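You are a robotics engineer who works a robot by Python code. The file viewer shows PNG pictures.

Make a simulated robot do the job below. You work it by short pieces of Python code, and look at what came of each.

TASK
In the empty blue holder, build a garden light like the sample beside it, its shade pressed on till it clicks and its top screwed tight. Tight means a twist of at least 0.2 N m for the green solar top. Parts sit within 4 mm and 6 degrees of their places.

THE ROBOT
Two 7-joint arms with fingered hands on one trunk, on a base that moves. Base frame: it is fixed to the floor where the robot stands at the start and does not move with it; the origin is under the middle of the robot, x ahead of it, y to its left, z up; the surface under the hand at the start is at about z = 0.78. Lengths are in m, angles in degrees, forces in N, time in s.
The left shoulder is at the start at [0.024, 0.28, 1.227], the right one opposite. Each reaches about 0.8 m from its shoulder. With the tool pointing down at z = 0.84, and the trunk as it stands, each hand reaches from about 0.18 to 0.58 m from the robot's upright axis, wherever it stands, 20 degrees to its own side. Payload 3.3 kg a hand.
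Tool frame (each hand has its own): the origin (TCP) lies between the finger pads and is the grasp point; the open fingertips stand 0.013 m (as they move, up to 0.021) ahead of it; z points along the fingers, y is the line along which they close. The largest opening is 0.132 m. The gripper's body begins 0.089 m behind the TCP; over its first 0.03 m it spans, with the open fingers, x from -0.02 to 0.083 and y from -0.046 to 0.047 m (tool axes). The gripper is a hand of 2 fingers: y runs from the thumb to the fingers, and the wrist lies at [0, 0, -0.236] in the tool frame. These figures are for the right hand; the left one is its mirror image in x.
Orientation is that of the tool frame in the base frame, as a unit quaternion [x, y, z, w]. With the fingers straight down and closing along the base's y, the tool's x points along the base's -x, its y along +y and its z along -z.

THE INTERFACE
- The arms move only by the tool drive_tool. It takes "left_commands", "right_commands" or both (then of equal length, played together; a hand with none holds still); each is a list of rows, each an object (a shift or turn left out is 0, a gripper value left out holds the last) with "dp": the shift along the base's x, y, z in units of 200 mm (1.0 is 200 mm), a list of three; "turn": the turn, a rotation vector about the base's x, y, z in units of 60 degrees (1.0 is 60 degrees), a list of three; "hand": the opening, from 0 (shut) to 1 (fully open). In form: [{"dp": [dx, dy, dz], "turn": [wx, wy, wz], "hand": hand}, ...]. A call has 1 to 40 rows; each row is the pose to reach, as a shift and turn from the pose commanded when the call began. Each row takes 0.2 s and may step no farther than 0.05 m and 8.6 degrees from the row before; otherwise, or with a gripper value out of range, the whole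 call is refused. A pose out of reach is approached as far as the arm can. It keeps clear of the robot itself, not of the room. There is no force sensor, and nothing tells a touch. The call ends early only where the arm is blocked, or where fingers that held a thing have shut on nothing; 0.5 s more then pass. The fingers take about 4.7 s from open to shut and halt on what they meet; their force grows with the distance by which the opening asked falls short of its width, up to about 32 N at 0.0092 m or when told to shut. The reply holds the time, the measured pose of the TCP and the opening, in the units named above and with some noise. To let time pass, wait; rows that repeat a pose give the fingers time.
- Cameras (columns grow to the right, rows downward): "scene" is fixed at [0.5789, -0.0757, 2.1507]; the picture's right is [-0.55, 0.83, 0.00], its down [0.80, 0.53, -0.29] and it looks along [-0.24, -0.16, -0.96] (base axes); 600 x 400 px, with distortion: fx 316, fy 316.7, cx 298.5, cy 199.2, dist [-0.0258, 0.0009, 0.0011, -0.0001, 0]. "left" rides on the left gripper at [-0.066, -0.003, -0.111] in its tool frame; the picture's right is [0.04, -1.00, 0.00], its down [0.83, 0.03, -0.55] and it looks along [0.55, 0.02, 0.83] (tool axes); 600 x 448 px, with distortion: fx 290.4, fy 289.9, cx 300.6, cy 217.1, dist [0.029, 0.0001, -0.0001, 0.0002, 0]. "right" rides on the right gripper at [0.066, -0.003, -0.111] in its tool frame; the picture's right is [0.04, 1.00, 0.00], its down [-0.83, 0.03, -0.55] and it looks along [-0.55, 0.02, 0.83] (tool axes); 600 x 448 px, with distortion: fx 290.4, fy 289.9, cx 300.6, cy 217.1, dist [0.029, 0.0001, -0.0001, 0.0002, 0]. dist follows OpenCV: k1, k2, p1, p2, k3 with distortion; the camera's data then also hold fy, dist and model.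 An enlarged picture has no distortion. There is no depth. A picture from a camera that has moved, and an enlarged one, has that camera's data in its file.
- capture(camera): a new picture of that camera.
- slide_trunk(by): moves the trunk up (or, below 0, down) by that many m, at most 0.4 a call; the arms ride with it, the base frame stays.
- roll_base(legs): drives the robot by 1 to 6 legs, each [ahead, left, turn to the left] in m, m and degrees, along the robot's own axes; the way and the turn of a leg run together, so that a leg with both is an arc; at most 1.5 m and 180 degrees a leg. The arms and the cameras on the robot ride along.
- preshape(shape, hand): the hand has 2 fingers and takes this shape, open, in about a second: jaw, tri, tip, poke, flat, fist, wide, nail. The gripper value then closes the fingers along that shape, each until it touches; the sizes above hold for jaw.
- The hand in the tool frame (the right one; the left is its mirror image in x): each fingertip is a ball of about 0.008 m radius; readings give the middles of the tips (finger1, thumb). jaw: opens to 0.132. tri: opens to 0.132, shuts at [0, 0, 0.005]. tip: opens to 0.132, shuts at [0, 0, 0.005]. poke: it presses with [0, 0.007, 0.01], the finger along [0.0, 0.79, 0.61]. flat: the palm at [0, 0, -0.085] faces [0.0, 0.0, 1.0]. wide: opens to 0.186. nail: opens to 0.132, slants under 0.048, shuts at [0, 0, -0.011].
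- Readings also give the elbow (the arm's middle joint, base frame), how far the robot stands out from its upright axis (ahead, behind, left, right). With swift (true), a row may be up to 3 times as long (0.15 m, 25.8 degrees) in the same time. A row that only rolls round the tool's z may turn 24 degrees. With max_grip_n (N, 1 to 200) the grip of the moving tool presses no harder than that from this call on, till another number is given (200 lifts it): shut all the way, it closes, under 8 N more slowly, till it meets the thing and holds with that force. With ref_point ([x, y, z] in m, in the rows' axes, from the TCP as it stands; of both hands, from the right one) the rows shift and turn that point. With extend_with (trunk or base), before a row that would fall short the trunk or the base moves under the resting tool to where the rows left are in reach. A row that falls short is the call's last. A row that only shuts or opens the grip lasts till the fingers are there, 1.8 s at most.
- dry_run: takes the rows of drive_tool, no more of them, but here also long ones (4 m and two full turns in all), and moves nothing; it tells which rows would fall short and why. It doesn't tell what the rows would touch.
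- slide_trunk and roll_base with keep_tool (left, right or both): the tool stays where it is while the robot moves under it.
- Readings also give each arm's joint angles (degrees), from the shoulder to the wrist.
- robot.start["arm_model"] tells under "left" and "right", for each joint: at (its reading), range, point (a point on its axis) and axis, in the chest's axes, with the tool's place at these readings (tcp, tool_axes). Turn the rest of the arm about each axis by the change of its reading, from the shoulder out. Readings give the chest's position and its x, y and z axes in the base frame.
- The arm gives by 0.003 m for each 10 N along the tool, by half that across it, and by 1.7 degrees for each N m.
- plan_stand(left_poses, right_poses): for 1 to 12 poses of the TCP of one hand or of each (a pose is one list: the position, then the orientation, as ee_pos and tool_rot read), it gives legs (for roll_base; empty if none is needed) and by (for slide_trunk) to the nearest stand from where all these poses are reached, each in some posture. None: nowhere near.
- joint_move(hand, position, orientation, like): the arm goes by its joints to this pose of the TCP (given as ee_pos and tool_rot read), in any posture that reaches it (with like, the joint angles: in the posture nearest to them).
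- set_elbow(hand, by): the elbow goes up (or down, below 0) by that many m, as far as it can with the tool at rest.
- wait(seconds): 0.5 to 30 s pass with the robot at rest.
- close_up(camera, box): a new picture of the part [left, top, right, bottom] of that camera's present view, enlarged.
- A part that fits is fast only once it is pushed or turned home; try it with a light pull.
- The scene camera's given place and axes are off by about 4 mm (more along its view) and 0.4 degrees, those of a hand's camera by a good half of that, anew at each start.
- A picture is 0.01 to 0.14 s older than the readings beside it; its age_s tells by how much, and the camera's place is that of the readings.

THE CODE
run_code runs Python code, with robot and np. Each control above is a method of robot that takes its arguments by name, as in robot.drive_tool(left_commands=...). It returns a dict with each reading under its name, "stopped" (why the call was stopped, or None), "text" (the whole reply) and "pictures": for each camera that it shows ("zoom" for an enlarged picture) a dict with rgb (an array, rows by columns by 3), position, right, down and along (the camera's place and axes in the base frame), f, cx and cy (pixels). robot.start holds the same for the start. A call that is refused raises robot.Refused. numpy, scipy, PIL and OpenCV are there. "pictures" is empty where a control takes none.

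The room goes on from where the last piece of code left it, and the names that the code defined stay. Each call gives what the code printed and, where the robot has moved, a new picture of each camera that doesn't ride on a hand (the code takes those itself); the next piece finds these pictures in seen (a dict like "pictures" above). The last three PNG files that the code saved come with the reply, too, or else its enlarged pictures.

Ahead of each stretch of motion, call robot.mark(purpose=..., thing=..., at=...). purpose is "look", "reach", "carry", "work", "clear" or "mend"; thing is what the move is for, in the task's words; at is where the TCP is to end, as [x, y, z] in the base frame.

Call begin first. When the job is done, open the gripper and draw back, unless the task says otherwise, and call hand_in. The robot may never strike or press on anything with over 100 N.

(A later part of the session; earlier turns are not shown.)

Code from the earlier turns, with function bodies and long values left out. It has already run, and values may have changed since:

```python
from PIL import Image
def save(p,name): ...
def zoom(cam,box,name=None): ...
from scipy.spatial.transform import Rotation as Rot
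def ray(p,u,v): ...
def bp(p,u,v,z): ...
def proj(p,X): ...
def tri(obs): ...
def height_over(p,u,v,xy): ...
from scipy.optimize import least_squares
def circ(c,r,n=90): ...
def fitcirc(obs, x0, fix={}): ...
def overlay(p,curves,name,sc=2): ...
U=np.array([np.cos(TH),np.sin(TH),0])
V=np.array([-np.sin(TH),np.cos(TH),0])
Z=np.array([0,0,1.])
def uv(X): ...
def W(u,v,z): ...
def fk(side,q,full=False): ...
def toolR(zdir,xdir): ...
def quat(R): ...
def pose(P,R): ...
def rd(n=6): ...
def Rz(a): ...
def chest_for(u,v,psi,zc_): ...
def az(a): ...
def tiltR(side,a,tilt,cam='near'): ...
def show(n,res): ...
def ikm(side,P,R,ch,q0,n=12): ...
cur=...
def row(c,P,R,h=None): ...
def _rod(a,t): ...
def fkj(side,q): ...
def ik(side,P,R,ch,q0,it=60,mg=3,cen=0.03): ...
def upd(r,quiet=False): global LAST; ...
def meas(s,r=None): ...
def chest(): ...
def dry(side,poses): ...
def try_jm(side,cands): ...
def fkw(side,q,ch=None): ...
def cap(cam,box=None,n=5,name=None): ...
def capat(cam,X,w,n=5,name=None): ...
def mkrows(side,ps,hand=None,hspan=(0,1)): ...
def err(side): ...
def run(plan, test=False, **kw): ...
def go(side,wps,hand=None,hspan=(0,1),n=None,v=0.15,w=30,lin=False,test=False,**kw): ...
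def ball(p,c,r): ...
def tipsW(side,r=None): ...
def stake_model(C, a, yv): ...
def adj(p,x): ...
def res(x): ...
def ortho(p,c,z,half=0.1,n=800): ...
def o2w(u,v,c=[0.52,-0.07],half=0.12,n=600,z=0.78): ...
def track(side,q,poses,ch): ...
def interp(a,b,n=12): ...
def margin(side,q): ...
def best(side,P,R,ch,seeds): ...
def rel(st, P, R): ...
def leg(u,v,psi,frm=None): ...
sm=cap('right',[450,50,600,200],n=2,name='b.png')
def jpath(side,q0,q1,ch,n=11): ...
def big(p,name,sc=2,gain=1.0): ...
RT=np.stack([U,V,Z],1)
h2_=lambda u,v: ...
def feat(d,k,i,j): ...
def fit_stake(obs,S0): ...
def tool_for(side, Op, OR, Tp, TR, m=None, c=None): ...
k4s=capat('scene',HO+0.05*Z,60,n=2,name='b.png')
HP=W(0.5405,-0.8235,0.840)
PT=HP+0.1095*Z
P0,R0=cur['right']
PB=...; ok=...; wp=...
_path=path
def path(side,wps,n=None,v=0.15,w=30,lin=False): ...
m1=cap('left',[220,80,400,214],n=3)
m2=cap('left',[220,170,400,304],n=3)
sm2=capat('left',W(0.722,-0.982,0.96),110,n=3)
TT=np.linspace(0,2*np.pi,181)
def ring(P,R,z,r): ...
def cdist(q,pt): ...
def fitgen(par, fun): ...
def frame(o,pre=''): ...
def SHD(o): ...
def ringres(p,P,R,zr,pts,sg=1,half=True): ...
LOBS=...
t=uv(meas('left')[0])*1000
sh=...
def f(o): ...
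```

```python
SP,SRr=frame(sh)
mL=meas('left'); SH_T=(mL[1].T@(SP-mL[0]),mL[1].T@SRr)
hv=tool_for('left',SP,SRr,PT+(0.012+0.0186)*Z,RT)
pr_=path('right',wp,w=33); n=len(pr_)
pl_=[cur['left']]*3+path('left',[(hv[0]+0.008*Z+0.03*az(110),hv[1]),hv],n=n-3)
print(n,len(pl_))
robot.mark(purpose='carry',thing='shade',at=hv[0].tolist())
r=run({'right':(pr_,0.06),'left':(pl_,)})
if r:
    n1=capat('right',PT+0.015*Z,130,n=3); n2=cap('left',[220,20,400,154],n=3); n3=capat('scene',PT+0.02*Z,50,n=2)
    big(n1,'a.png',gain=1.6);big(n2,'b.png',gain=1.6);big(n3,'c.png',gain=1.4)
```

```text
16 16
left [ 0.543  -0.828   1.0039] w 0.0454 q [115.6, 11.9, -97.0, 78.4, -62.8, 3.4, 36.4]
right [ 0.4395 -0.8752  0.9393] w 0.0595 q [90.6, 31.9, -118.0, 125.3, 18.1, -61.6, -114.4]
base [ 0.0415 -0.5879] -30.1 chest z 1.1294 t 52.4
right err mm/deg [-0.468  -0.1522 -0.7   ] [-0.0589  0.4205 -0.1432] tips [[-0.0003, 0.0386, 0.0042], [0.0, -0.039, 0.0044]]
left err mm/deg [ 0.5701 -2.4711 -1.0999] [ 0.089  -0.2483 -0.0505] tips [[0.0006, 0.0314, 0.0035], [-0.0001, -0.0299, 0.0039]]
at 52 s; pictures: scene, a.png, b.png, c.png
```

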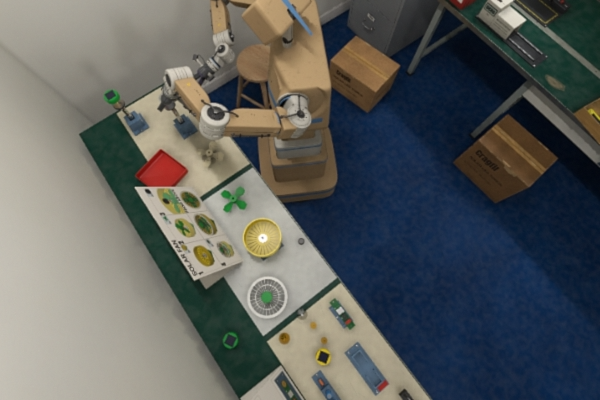

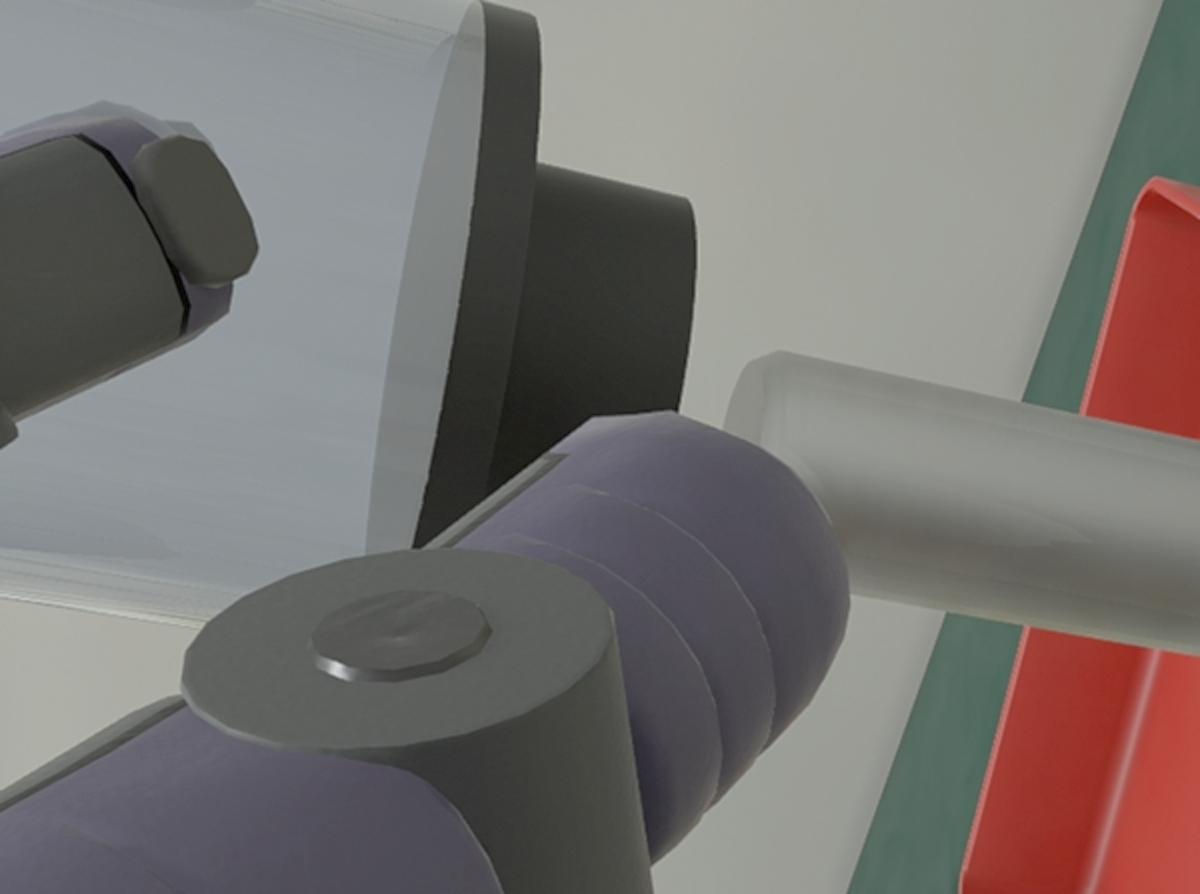

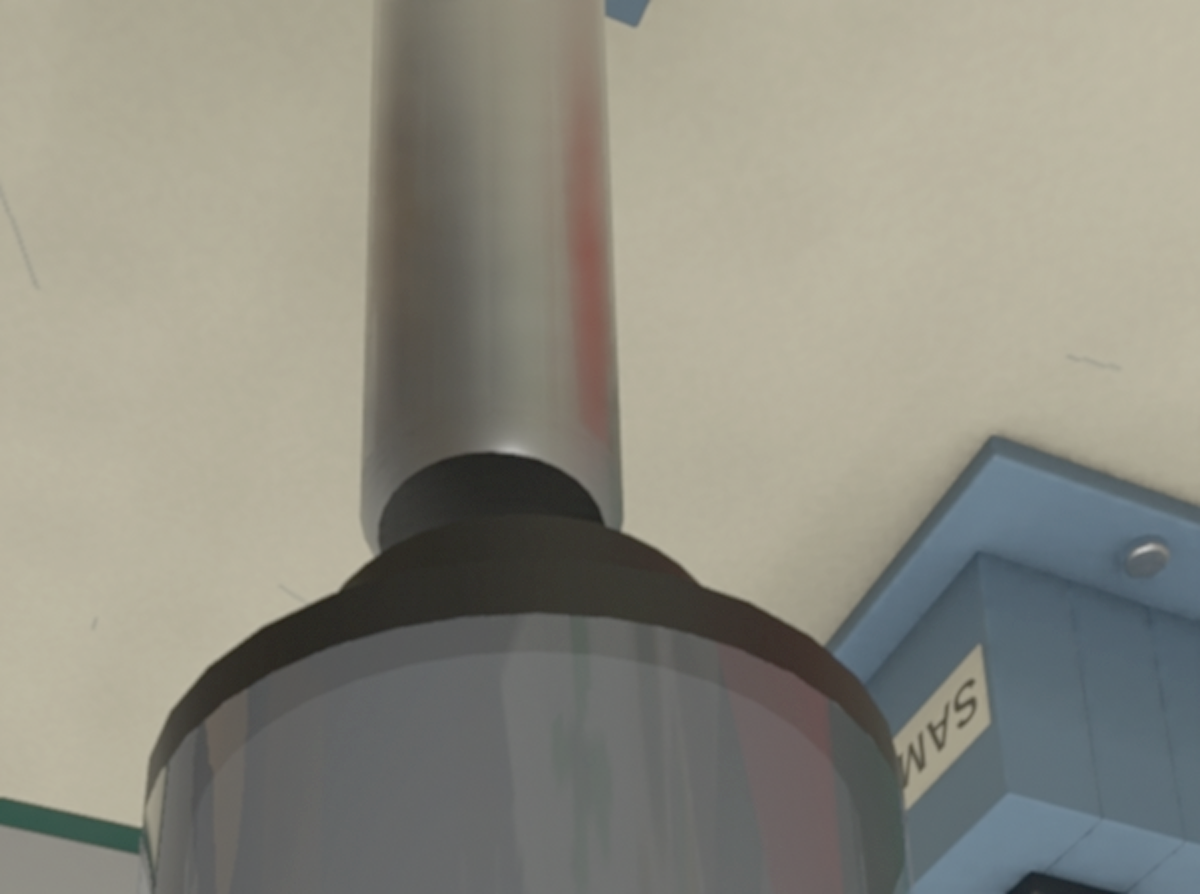

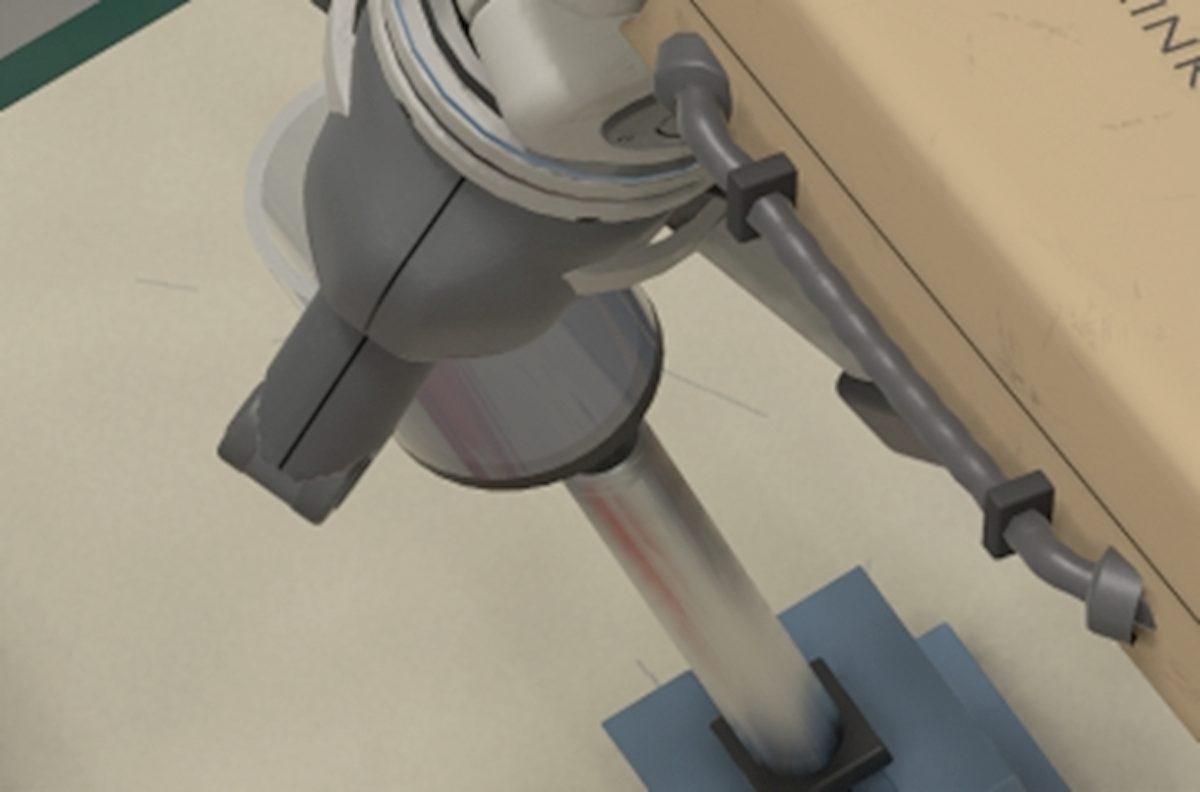

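```python
def silres(p,P,R,r,pts,sg=1,half=True):
    out=[]
    for t in pts:
        o,d=ray(p,*(h2_(*t) if half else t)); n=np.cross(d,R[:,2]); n/=np.linalg.norm(n)
        out.append((abs((P-o)@n)-r/1000)/np.linalg.norm(P-o)*p['f']/sg)
    return out
def cam_(o,c): return np.array([o.get(c+k,0) for k in '012345'])
def campar(c,sp=3,sa=0.35): return {**({c+k:(0,sp) for k in '012'} if sp else {}),**{c+k:(0,sa) for k in '345'}}
n2b=cap('left',[220,170,400,304],n=3); n1b=capat('right',HP+0.02*Z,170,n=2); big(n1b,'a.png',gain=1.5); big(n2b,'b.png',gain=1.5)
def f(o):
    P,R=frame(o); Q,QR=frame(o,'p'); a=adj(n1,cam_(o,'r')); b=adj(n2,cam_(o,'l')); b2=adj(n2b,cam_(o,'l')); S_=SHD(sh)
    return [silres(a,Q,QR,o['rp'],[(800,355),(1000,397),(1190,437),(870,597),(1190,655)]),ringres(a,Q,QR,(0,o['rt']),[(724,425),(735,385),(755,360),(766,400)],1.5),
      silres(a,P,R,sh['Rs'],[(560,168),(680,196)]),ringres(a,P,R,(-o['hs'],sh['Rs']),[(696,250),(688,340),(679,405)]),ringres(a,P,R,S_['pb'],[(540,70),(527,250),(490,480)]),
      ringres(a,P,R,S_['fo'],[(484,50),(466,250),(414,540),(430,120),(392,330),(367,540)]),silres(a,P,R,sh['R'],[(10,600),(190,625)],2),
      silres(b,Q,QR,o['rp'],[(374,10),(367,250),(361,480),(604,20),(613,250),(622,490)]),ringres(b,Q,QR,(0,o['rt']),[(380,525),(490,452),(603,515),(420,472),(565,473)]),
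      ringres(b,P,R,S_['fo'],[(520,613),(300,655),(750,660),(141,835),(900,835)]),ringres(b,P,R,(-o['hs'],sh['Rs']),[(525,514),(345,584),(690,578)]),
      ringres(b2,P,R,S_['ro'],[(77,610),(973,602),(525,507),(525,712)],2)]
t=uv(PT)*1000
o=fitgen(dict(u=(t[0],None),v=(t[1],None),z=(t[2]+30,None),a=(0,None),b=(0,None),pu=(t[0],None),pv=(t[1],None),pz=(t[2],None),pa=(0,1),pb=(0,1),rp=(9.5,0.5),rt=(8.2,1),hs=(18.4,0.4),**campar('r'),**campar('l',0)),f)
```

```text
u=539.97(0.73) v=-827.38(0.48) z=979.32(0.54) a=0.06(0.27) b=-0.10(0.27) pu=536.35(0.77) pv=-823.54(0.56) pz=953.71(0.57) pa=0.33(0.34) pb=0.29(0.29) rp=9.51(0.06) rt=8.12(0.10) hs=18.13(0.11) r0=-6.42(1.23) r1=1.81(1.31) r2=-0.44(1.13) r3=0.16(0.26) r4=-0.28(0.25) r5=0.15(0.32) l3=-0.25(0.27) l4=0.20(0.25) l5=0.17(0.34)
res [-1.1 -0.1  0.8  0.3  0.4 -0.2  0.1  0.   1.2  0.2  0.3 -0.4 -1.4 -0.7  0.1  0.5  1.3 -0.2 -0.4 -0.4  0.2 -0.6 -0.5 -0.4 -0.9 -0.3  0.2  0.2 -0.2
 -0.  -0.1  0.2 -0.2  0.8 -0.6 -0.5  0.  -0.1 -1.1 -1.  -1.   1.6  0.6  0.9  0.4  0.2 -0.1  0.9]
at 52 s; pictures: a.png, b.png
```

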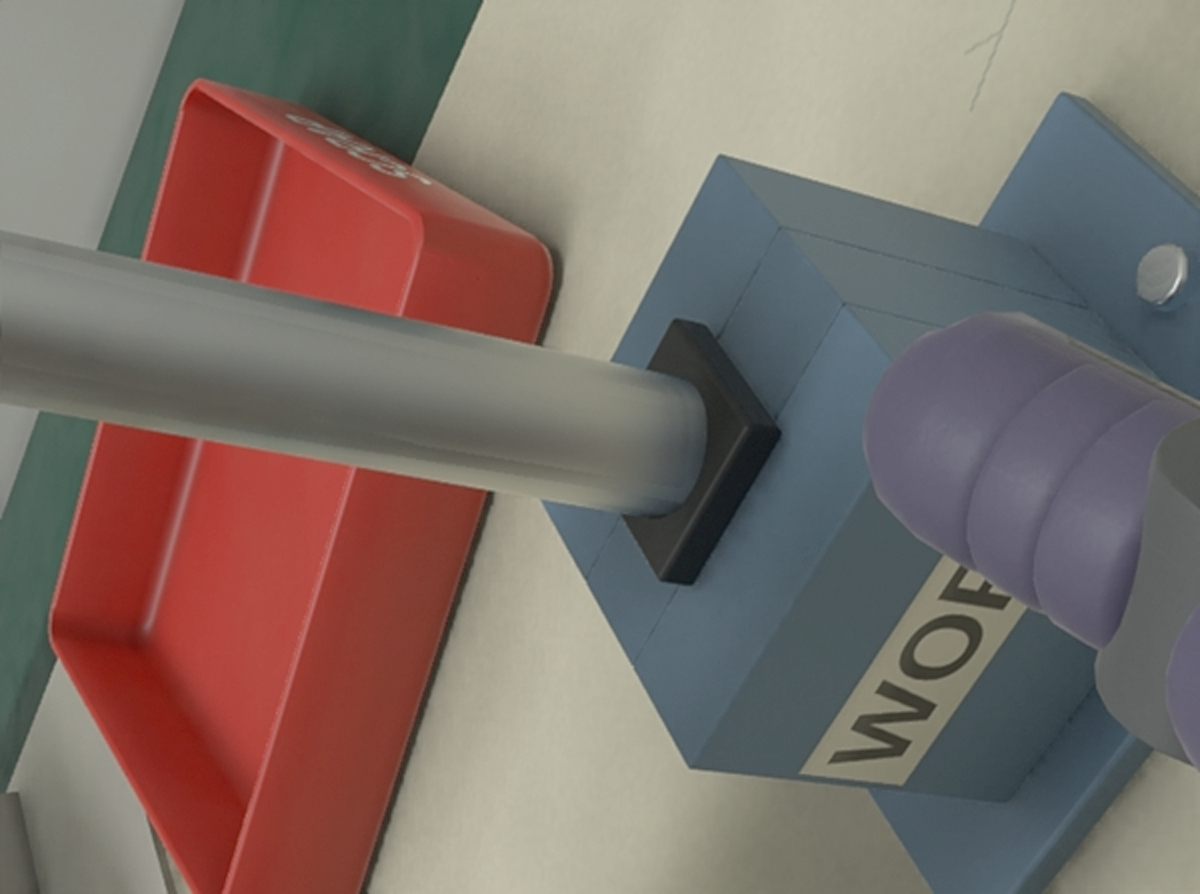

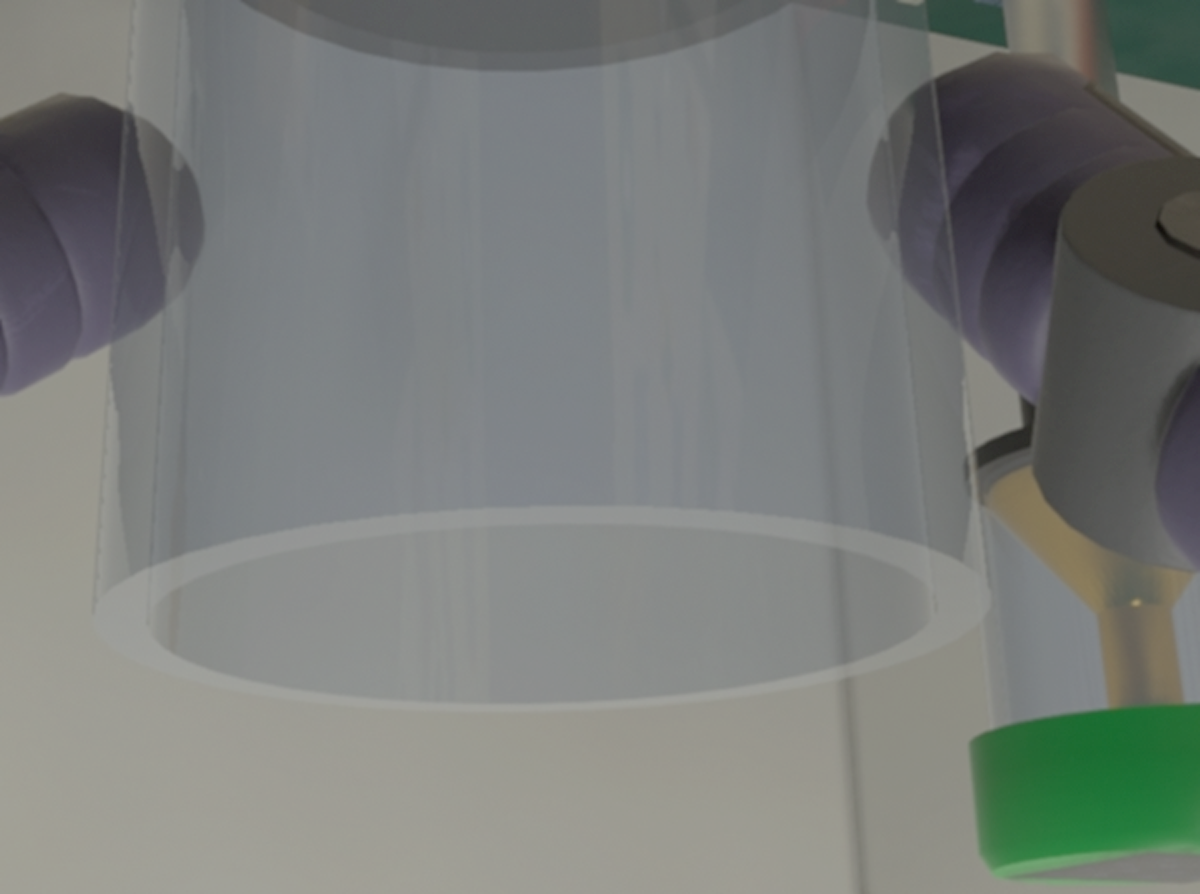

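```python
f0=f
def f(o):
    P,R=frame(o); Q,QR=frame(o,'p'); out=f0(o)[:-1]
    return out+[ringres(adj(n2b,cam_(o,'l')),P,R,SHD(sh)['ro'],[(94,622),(990,595),(540,506),(540,712),(250,537),(800,520),(250,693),(800,683)]),silres(adj(n1b,cam_(o,'r')),Q,QR,o['rp'],[(10,233),(400,315),(640,368),(10,405),(400,473),(620,512)])]
o=fitgen(dict(u=(t[0],None),v=(t[1],None),z=(t[2]+30,None),a=(0,None),b=(0,None),pu=(t[0],None),pv=(t[1],None),pz=(t[2],None),pa=(0,1),pb=(0,1),rp=(9.5,0.5),rt=(8.2,1),hs=(18.4,0.4),**campar('r'),**campar('l',0)),f)
P,R=frame(o); Q,QR=frame(o,'p'); print(uv(Q-P)*1000)
w1=tool_for('left',P,R,Q+(0.0182+0.0015)*Z,RT)
if np.linalg.norm(w1[0]-cur['left'][0])<0.012:
    r=go('left',[w1],n=4)
    n1=capat('right',PT+0.015*Z,130,n=3); n2=cap('left',[220,20,400,154],n=3); n2b=cap('left',[220,170,400,304],n=3)
    big(n1,'a.png',gain=1.6);big(n2,'b.png',gain=1.6);big(n2b,'c.png',gain=1.4)
```

```text
u=540.39(0.72) v=-826.99(0.44) z=979.23(0.51) a=-0.14(0.25) b=0.35(0.25) pu=536.85(0.75) pv=-823.05(0.52) pz=953.61(0.52) pa=0.35(0.28) pb=-0.11(0.27) rp=9.52(0.05) rt=8.10(0.10) hs=18.12(0.10) r0=-5.29(1.14) r1=2.09(1.30) r2=0.99(1.10) r3=0.11(0.25) r4=0.10(0.24) r5=0.15(0.32) l3=-0.14(0.25) l4=-0.19(0.24) l5=0.14(0.34)
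res [-0.8 -0.1  0.6  0.   0.8 -0.5 -0.1  0.4  0.9  0.2  0.3 -0.5 -1.5 -0.9  0.1  0.7  1.5 -0.2 -0.1 -0.2  0.6 -0.2 -0.4 -0.6 -1.1 -0.4  0.1  0.1 -0.2
 -0.1 -0.2  0.3 -0.3  0.8 -0.7 -0.6 -0.1  1.3 -2.7 -0.7 -1.4  1.8  0.3  1.5 -0.4  1.   0.2  1.1  0.4 -0.6  0.2 -0.8 -0.9  0.5  0.1  0.4 -0.1  0. ]
[ -3.5389   3.9394 -25.621 ]
left [ 0.5392 -0.8207  0.999 ] w 0.0454 q [115.0, 13.5, -96.7, 81.7, -62.9, 1.8, 37.6]
right [ 0.4396 -0.8749  0.9393] w 0.0595 q [90.6, 31.9, -118.0, 125.3, 18.1, -61.6, -114.4]
base [ 0.0415 -0.5879] -30.1 chest z 1.1294 t 54.3
left err mm/deg [ 0.4482  0.9933 -0.0917] [-0.0531  0.1044 -0.0506] tips [[0.0006, 0.0314, 0.0035], [-0.0001, -0.0299, 0.0039]]
at 54 s; pictures: scene, a.png, b.png, c.png
```

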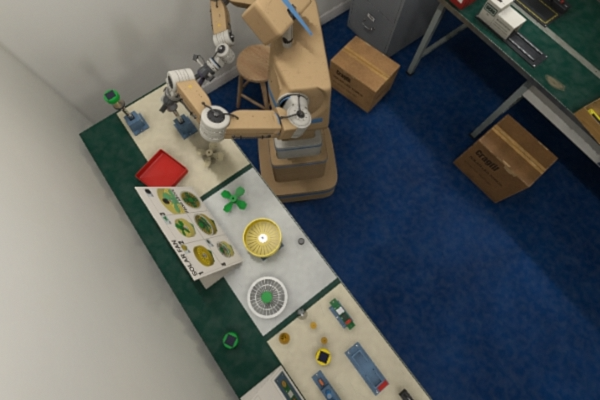

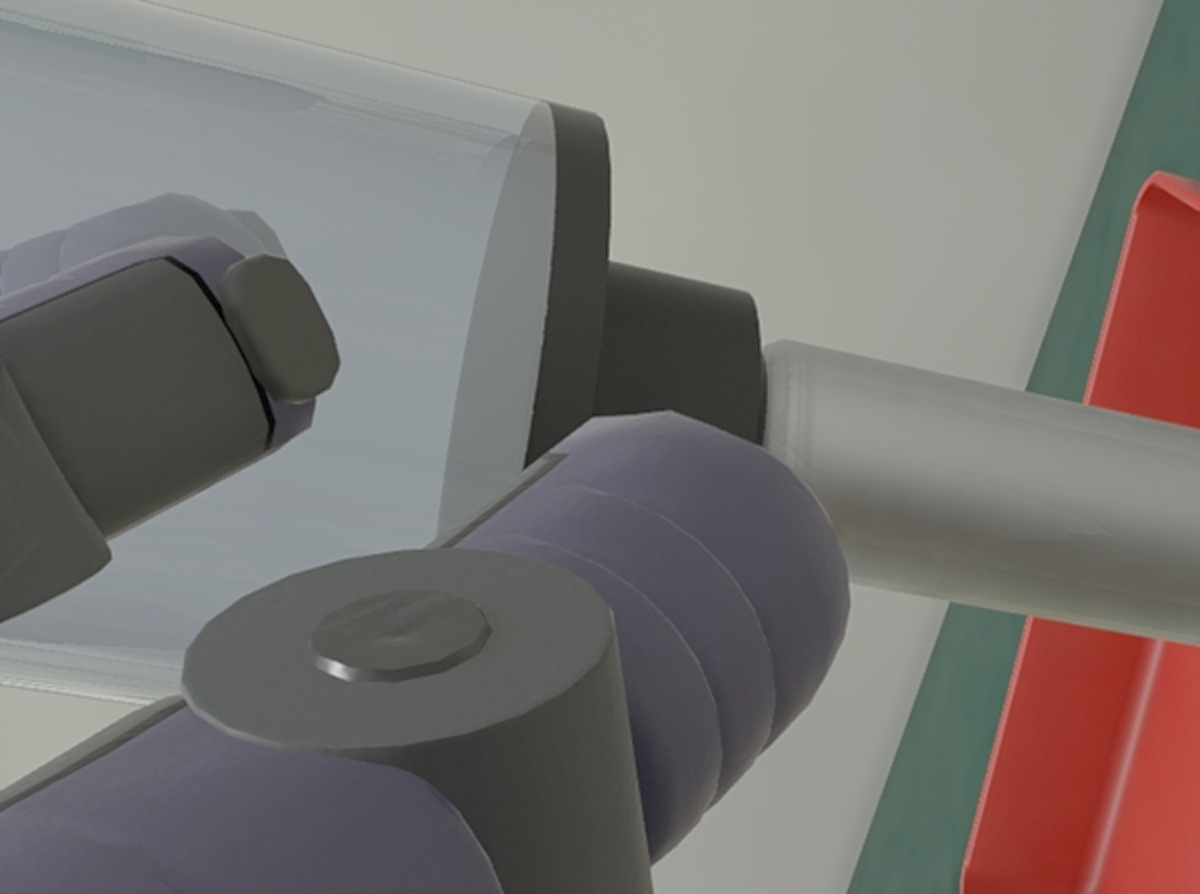

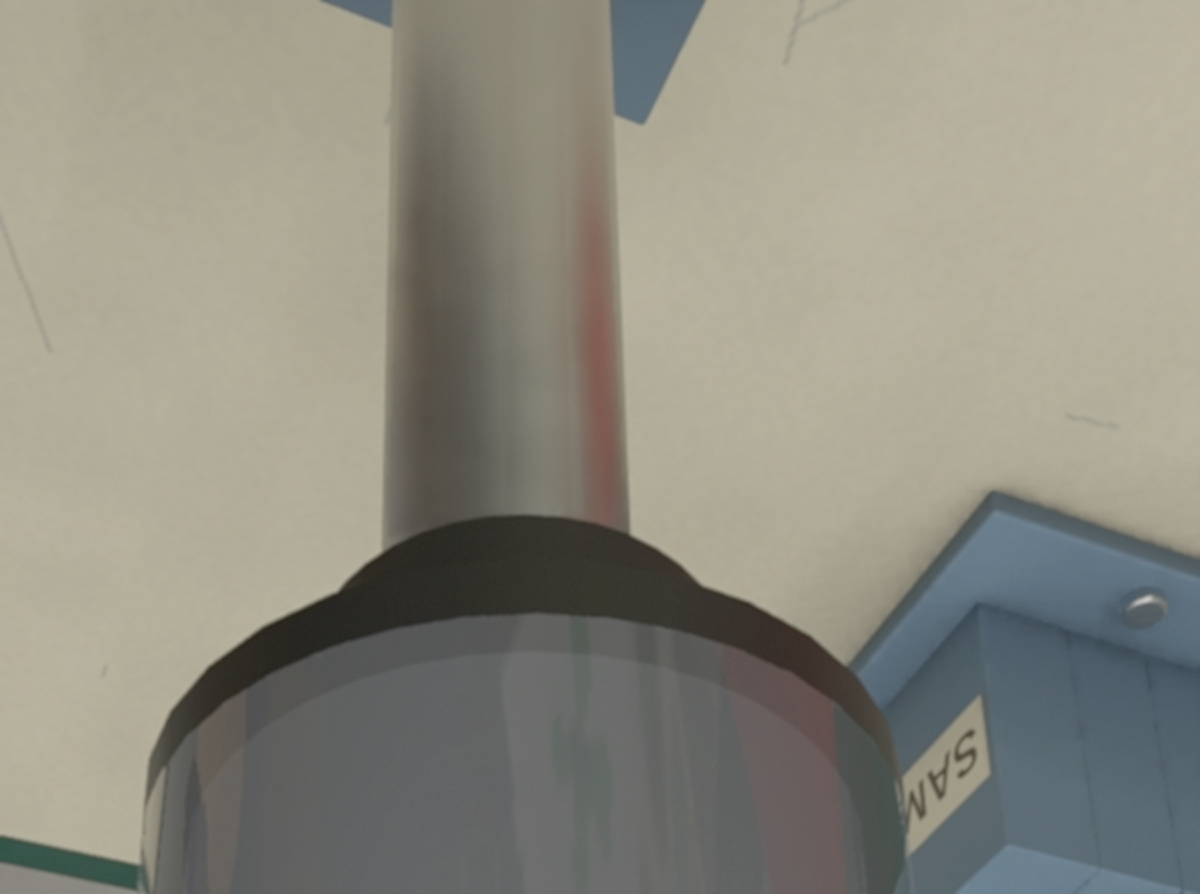

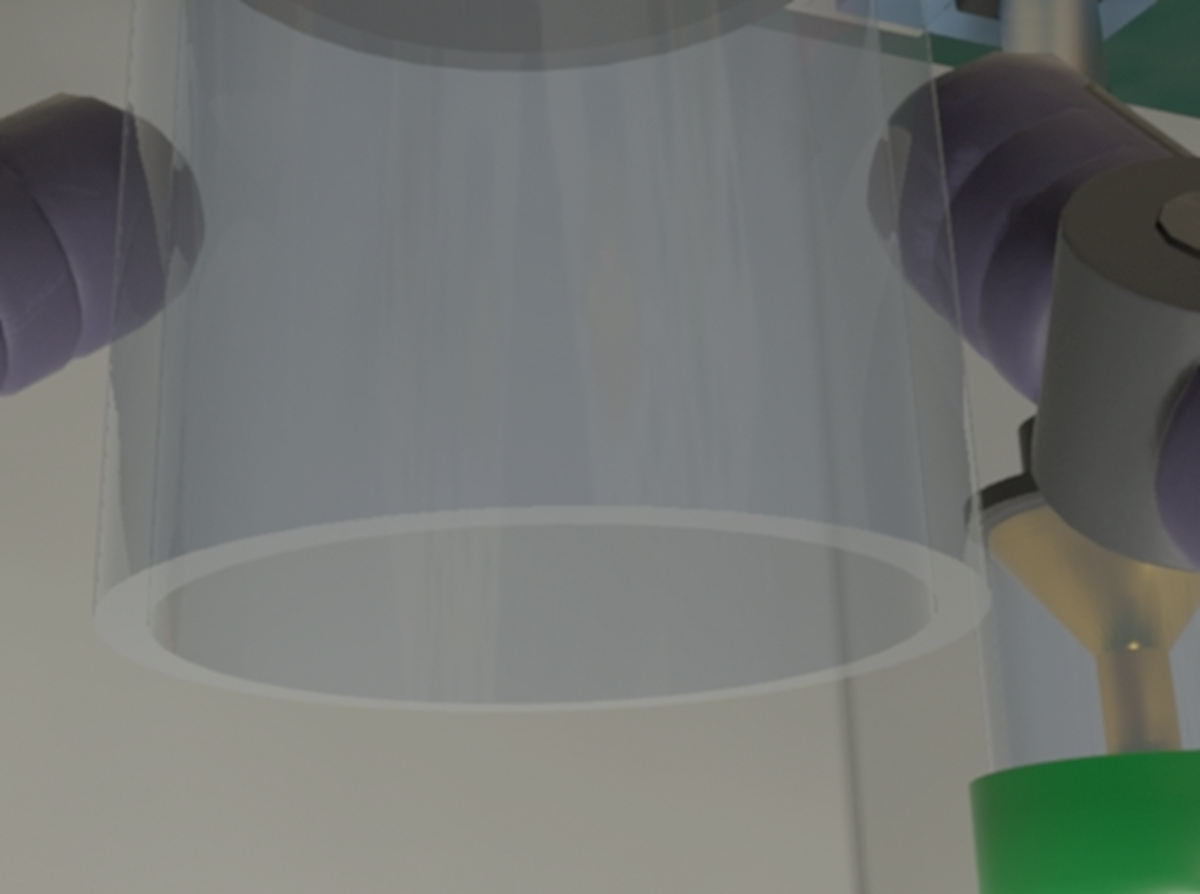

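```python
def f(o):
    P,R=frame(o); Q,QR=frame(o,'p'); a=adj(n1,cam_(o,'r')); b=adj(n2,cam_(o,'l')); b2=adj(n2b,cam_(o,'l')); S_=SHD(sh)
    return [silres(a,Q,QR,o['rp'],[(800,343),(1000,385),(1190,428),(870,586),(1190,643)]),ringres(a,Q,QR,(0,o['rt']),[(767,400),(763,349)],1.5),
      silres(a,P,R,sh['Rs'],[(620,263),(740,290)]),ringres(a,P,R,(-o['hs'],sh['Rs']),[(757,310),(761,350),(757,435)]),ringres(a,P,R,S_['pb'],[(610,180),(607,270),(595,400)]),
      ringres(a,P,R,S_['fo'],[(556,170),(547,300),(524,460),(497,205),(460,360),(438,530),(545,100)]),silres(a,P,R,sh['R'],[(10,686),(150,704),(200,25),(500,92)],2),
      silres(b,Q,QR,o['rp'],[(392,10),(388,250),(382,540),(610,20),(619,250),(630,525)]),
      ringres(b,P,R,S_['fo'],[(520,613),(300,657),(750,660),(141,835),(903,835)]),ringres(b,P,R,(-o['hs'],sh['Rs']),[(525,514),(345,584),(690,578)]),
      ringres(b2,P,R,S_['ro'],[(94,622),(990,595),(540,506),(540,712),(250,537),(800,520),(250,693),(800,683)])]
o=fitgen(dict(u=(t[0],None),v=(t[1],None),z=(t[2]+24,None),a=(0,None),b=(0,None),pu=(t[0],None),pv=(t[1],None),pz=(t[2]+4,None),pa=(0,1),pb=(0,1),rp=(9.52,0.05),rt=(8.1,.1),hs=(18.15,0.1),**campar('r'),**campar('l',0)),f)
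P,R=frame(o); Q,QR=frame(o,'p'); print(uv(Q-(P-R[:,2]*0.01815))*1000)
```

```text
u=536.70(0.72) v=-820.15(0.45) z=974.10(0.52) a=-0.18(0.25) b=0.24(0.26) pu=536.83(0.78) pv=-822.55(0.53) pz=954.19(0.60) pa=0.46(0.35) pb=-0.10(0.29) rp=9.53(0.04) rt=8.13(0.10) hs=18.25(0.07) r0=-6.35(1.11) r1=2.81(1.29) r2=1.95(1.13) r3=0.16(0.26) r4=0.05(0.24) r5=0.21(0.32) l3=-0.18(0.26) l4=-0.20(0.25) l5=0.15(0.34)
res [-0.5  0.5 -0.1  0.3  0.1 -0.4  0.9  0.8  0.5  0.  -0.2  0.2  0.2  0.1  1.1  0.2 -0.3 -1.  -0.8  1.1 -0.1 -0.3 -0.4 -0.6 -2.2 -1.   0.2 -0.1  0.1
  0.2  0.  -0.   0.1  0.6 -2.7 -0.3 -0.2  1.2  0.1  0.8 -0.2  0.9  0.3  1.   0.4 -0.5  0.2 -0.9]
[ 0.2022 -2.3465 -1.759 ]
at 54 s; pictures: none, as the robot has not moved
```

```python
P0,R0=cur['left']; ZC0=P0[2]
dl=-0.0018*V+0.0003*U
robot.mark(purpose='work',thing='shade',at=(P0+dl-0.016*Z).tolist())
r=go('left',[(P0+dl-0.0005*Z,R0),(P0+dl-0.008*Z,R0)],v=0.008,lin=True)
BOXN=None
def look3():
    global n1,n2,n2b
    n1=capat('right',PT+0.015*Z,130,n=2); n2=cap('left',[220,20,400,154],n=2); n2b=cap('left',[220,170,400,304],n=2)
    big(n1,'a.png',gain=1.6);Image.fromarray((255*(np.hstack([n2['rgb'],n2b['rgb']])/255.)**(1/1.5)).astype(np.uint8)).save('b.png')
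look3()
```

```text
left [ 0.5375 -0.824   0.9886] w 0.0454 q [113.8, 13.4, -96.9, 82.0, -62.1, 0.7, 37.6]
right [ 0.4395 -0.8751  0.9393] w 0.0595 q [90.6, 31.9, -118.0, 125.3, 18.1, -61.6, -114.4]
base [ 0.0415 -0.5879] -30.1 chest z 1.1294 t 56.0
left err mm/deg [-1.5115 -0.5676 -2.4917] [-0.0665  0.0733 -0.1246] tips [[0.0006, 0.0314, 0.0035], [-0.0001, -0.0299, 0.0039]]
at 56 s; pictures: scene, a.png, b.png
```

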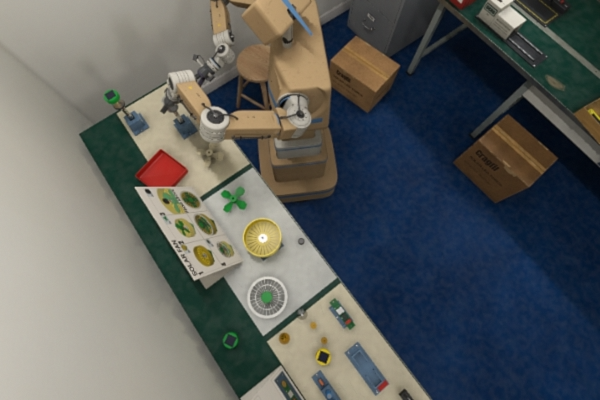

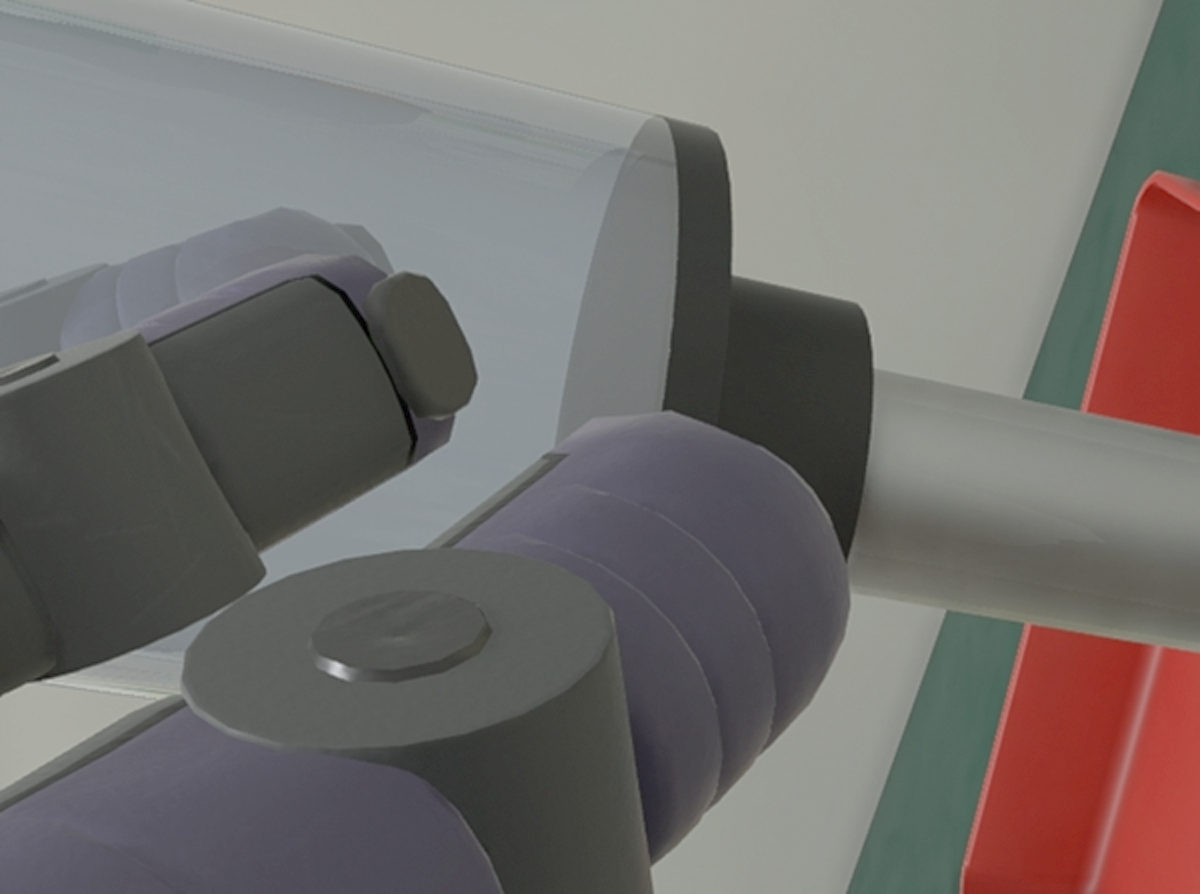

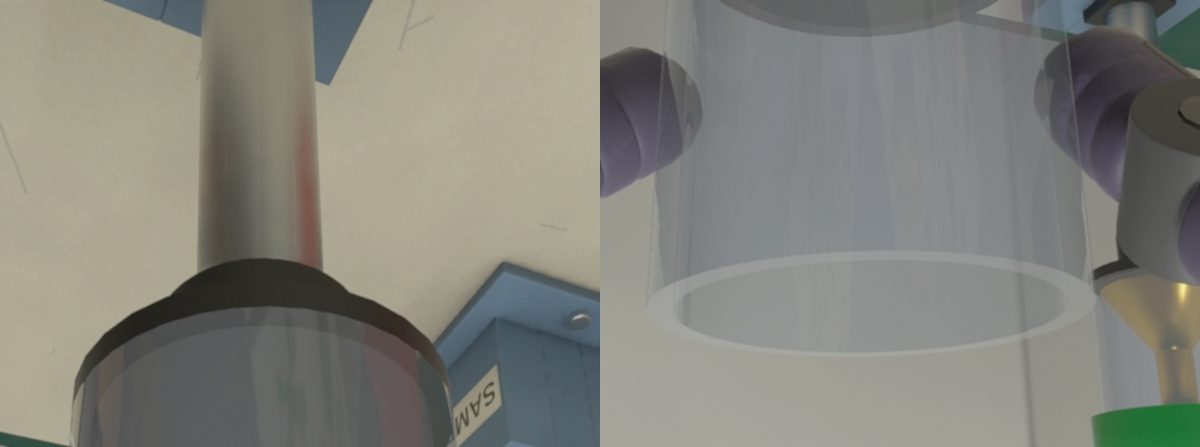

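```python
P0,R0=cur['left']
P1=P0.copy(); P1[2]=0.9775; P1+=0.0005*az(-65)
r=go('left',[(P1,R0)],n=7,lin=True)
look3()
```

```text
left [ 0.5395 -0.8259  0.9818] w 0.0455 q [112.6, 13.5, -97.2, 82.1, -61.1, -0.6, 37.2]
right [ 0.4391 -0.875   0.9394] w 0.0595 q [90.5, 31.9, -118.0, 125.1, 18.0, -61.4, -114.3]
base [ 0.0415 -0.5879] -30.1 chest z 1.1287 t 57.6
left err mm/deg [ 0.2193 -1.966   4.3   ] [-0.5695 -0.1902 -0.0254] tips [[-0.0001, 0.0305, 0.0031], [-0.0001, -0.0299, 0.0039]]
at 58 s; pictures: scene, a.png, b.png
```

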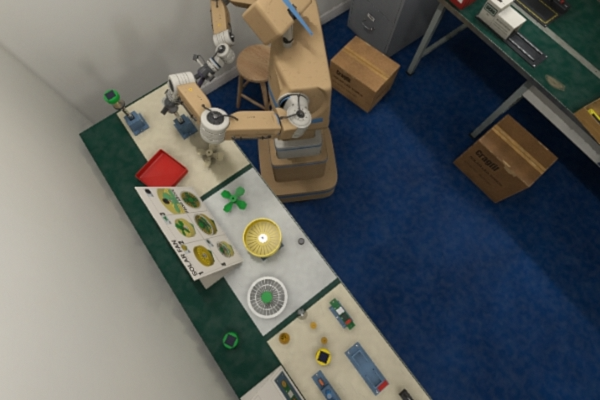

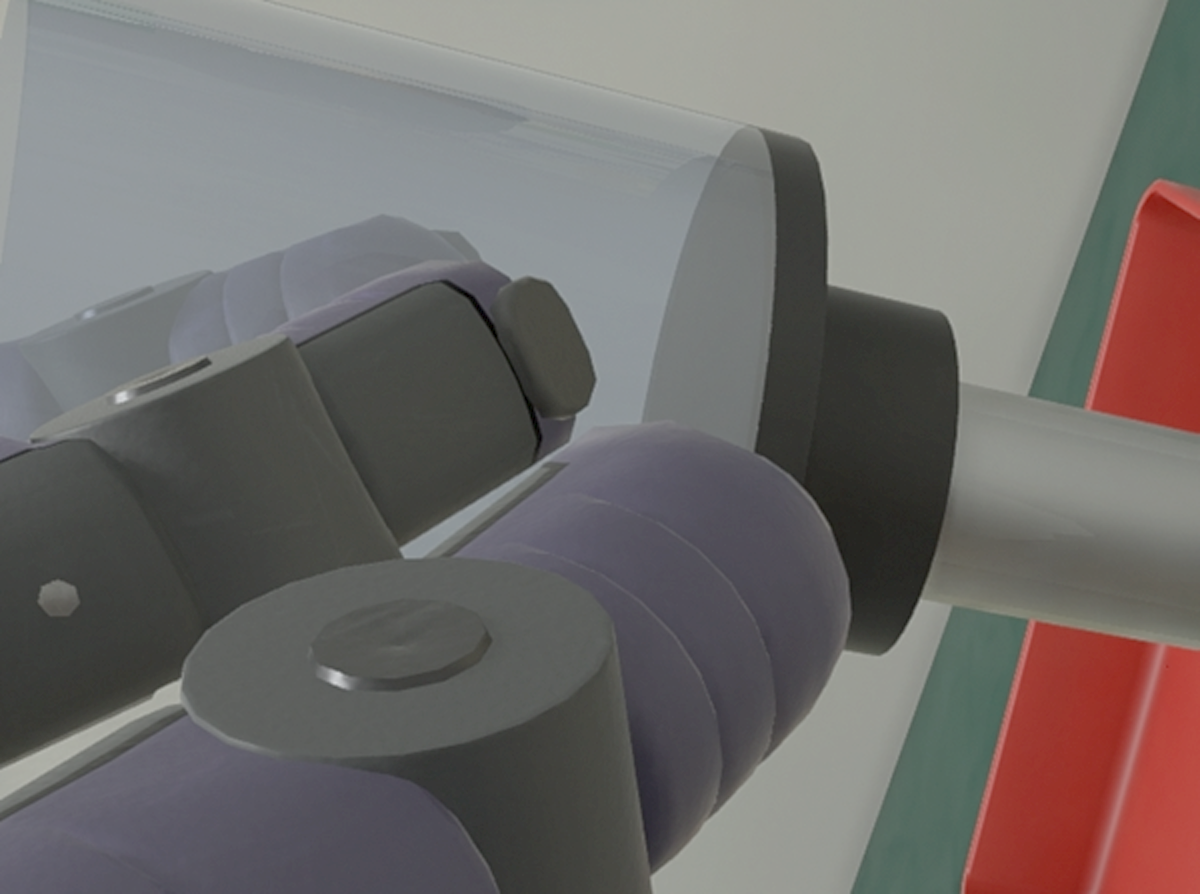

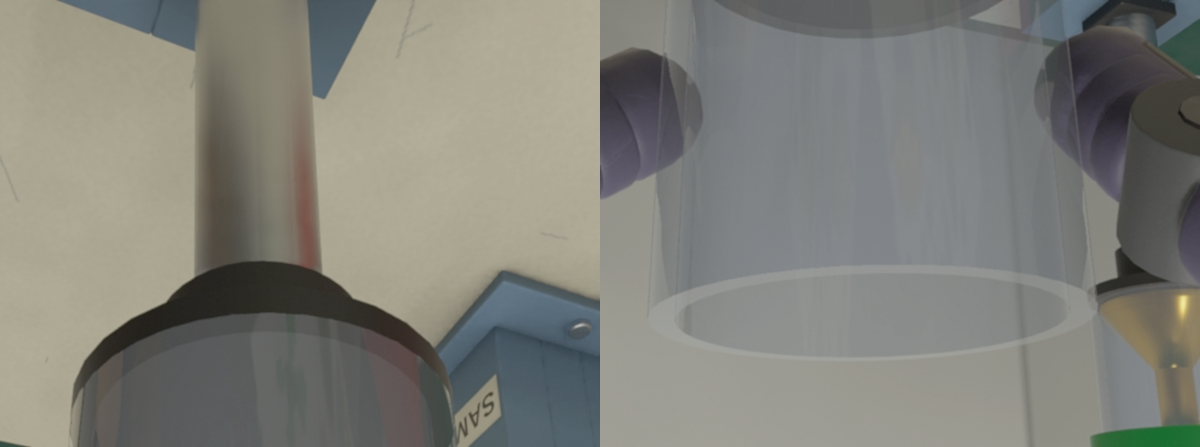

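```python
o_prev=o
n1b=capat('right',HP+0.02*Z,170,n=2)
sv=capat('left',W(0.72,-0.982,0.92),260,n=3); big(sv,'b.png',gain=1.5); big(n1b,'a.png',gain=1.5); big(sm,'c.png',gain=1.4)
def f(o):
    P,R=frame(o); a=adj(n1,cam_(o_prev,'r')); S_=SHD(sh)
    return [silres(a,P,R,sh['Rs'],[(840,288),(935,309),(860,652)]),ringres(a,P,R,(-18.2,sh['Rs']),[(959,390),(948,490),(922,600)]),ringres(a,P,R,S_['pb'],[(828,260),(808,470)]),
      ringres(a,P,R,S_['fo'],[(776,250),(755,445),(685,230),(644,410),(752,126)]),silres(a,P,R,sh['R'],[(300,10),(700,113)],2)]
o2=fitgen(dict(u=(o['pu'],0.5),v=(o['pv'],0.5),z=(958,None),a=(0,None),b=(0,None)),f); print('floor above post top',o2['z']-o['pz'])
```

```text
u=536.71(0.40) v=-822.77(0.21) z=958.59(0.12) a=-0.23(0.25) b=0.32(0.20)
res [ 1.1  1.3  1.7 -0.3 -1.4  0.6  0.7  0.8  0.3 -0.8  0.4 -0.6 -0.5  0.3 -0.3]
floor above post top 4.399227362004808
at 58 s; pictures: b.png, a.png, c.png
```

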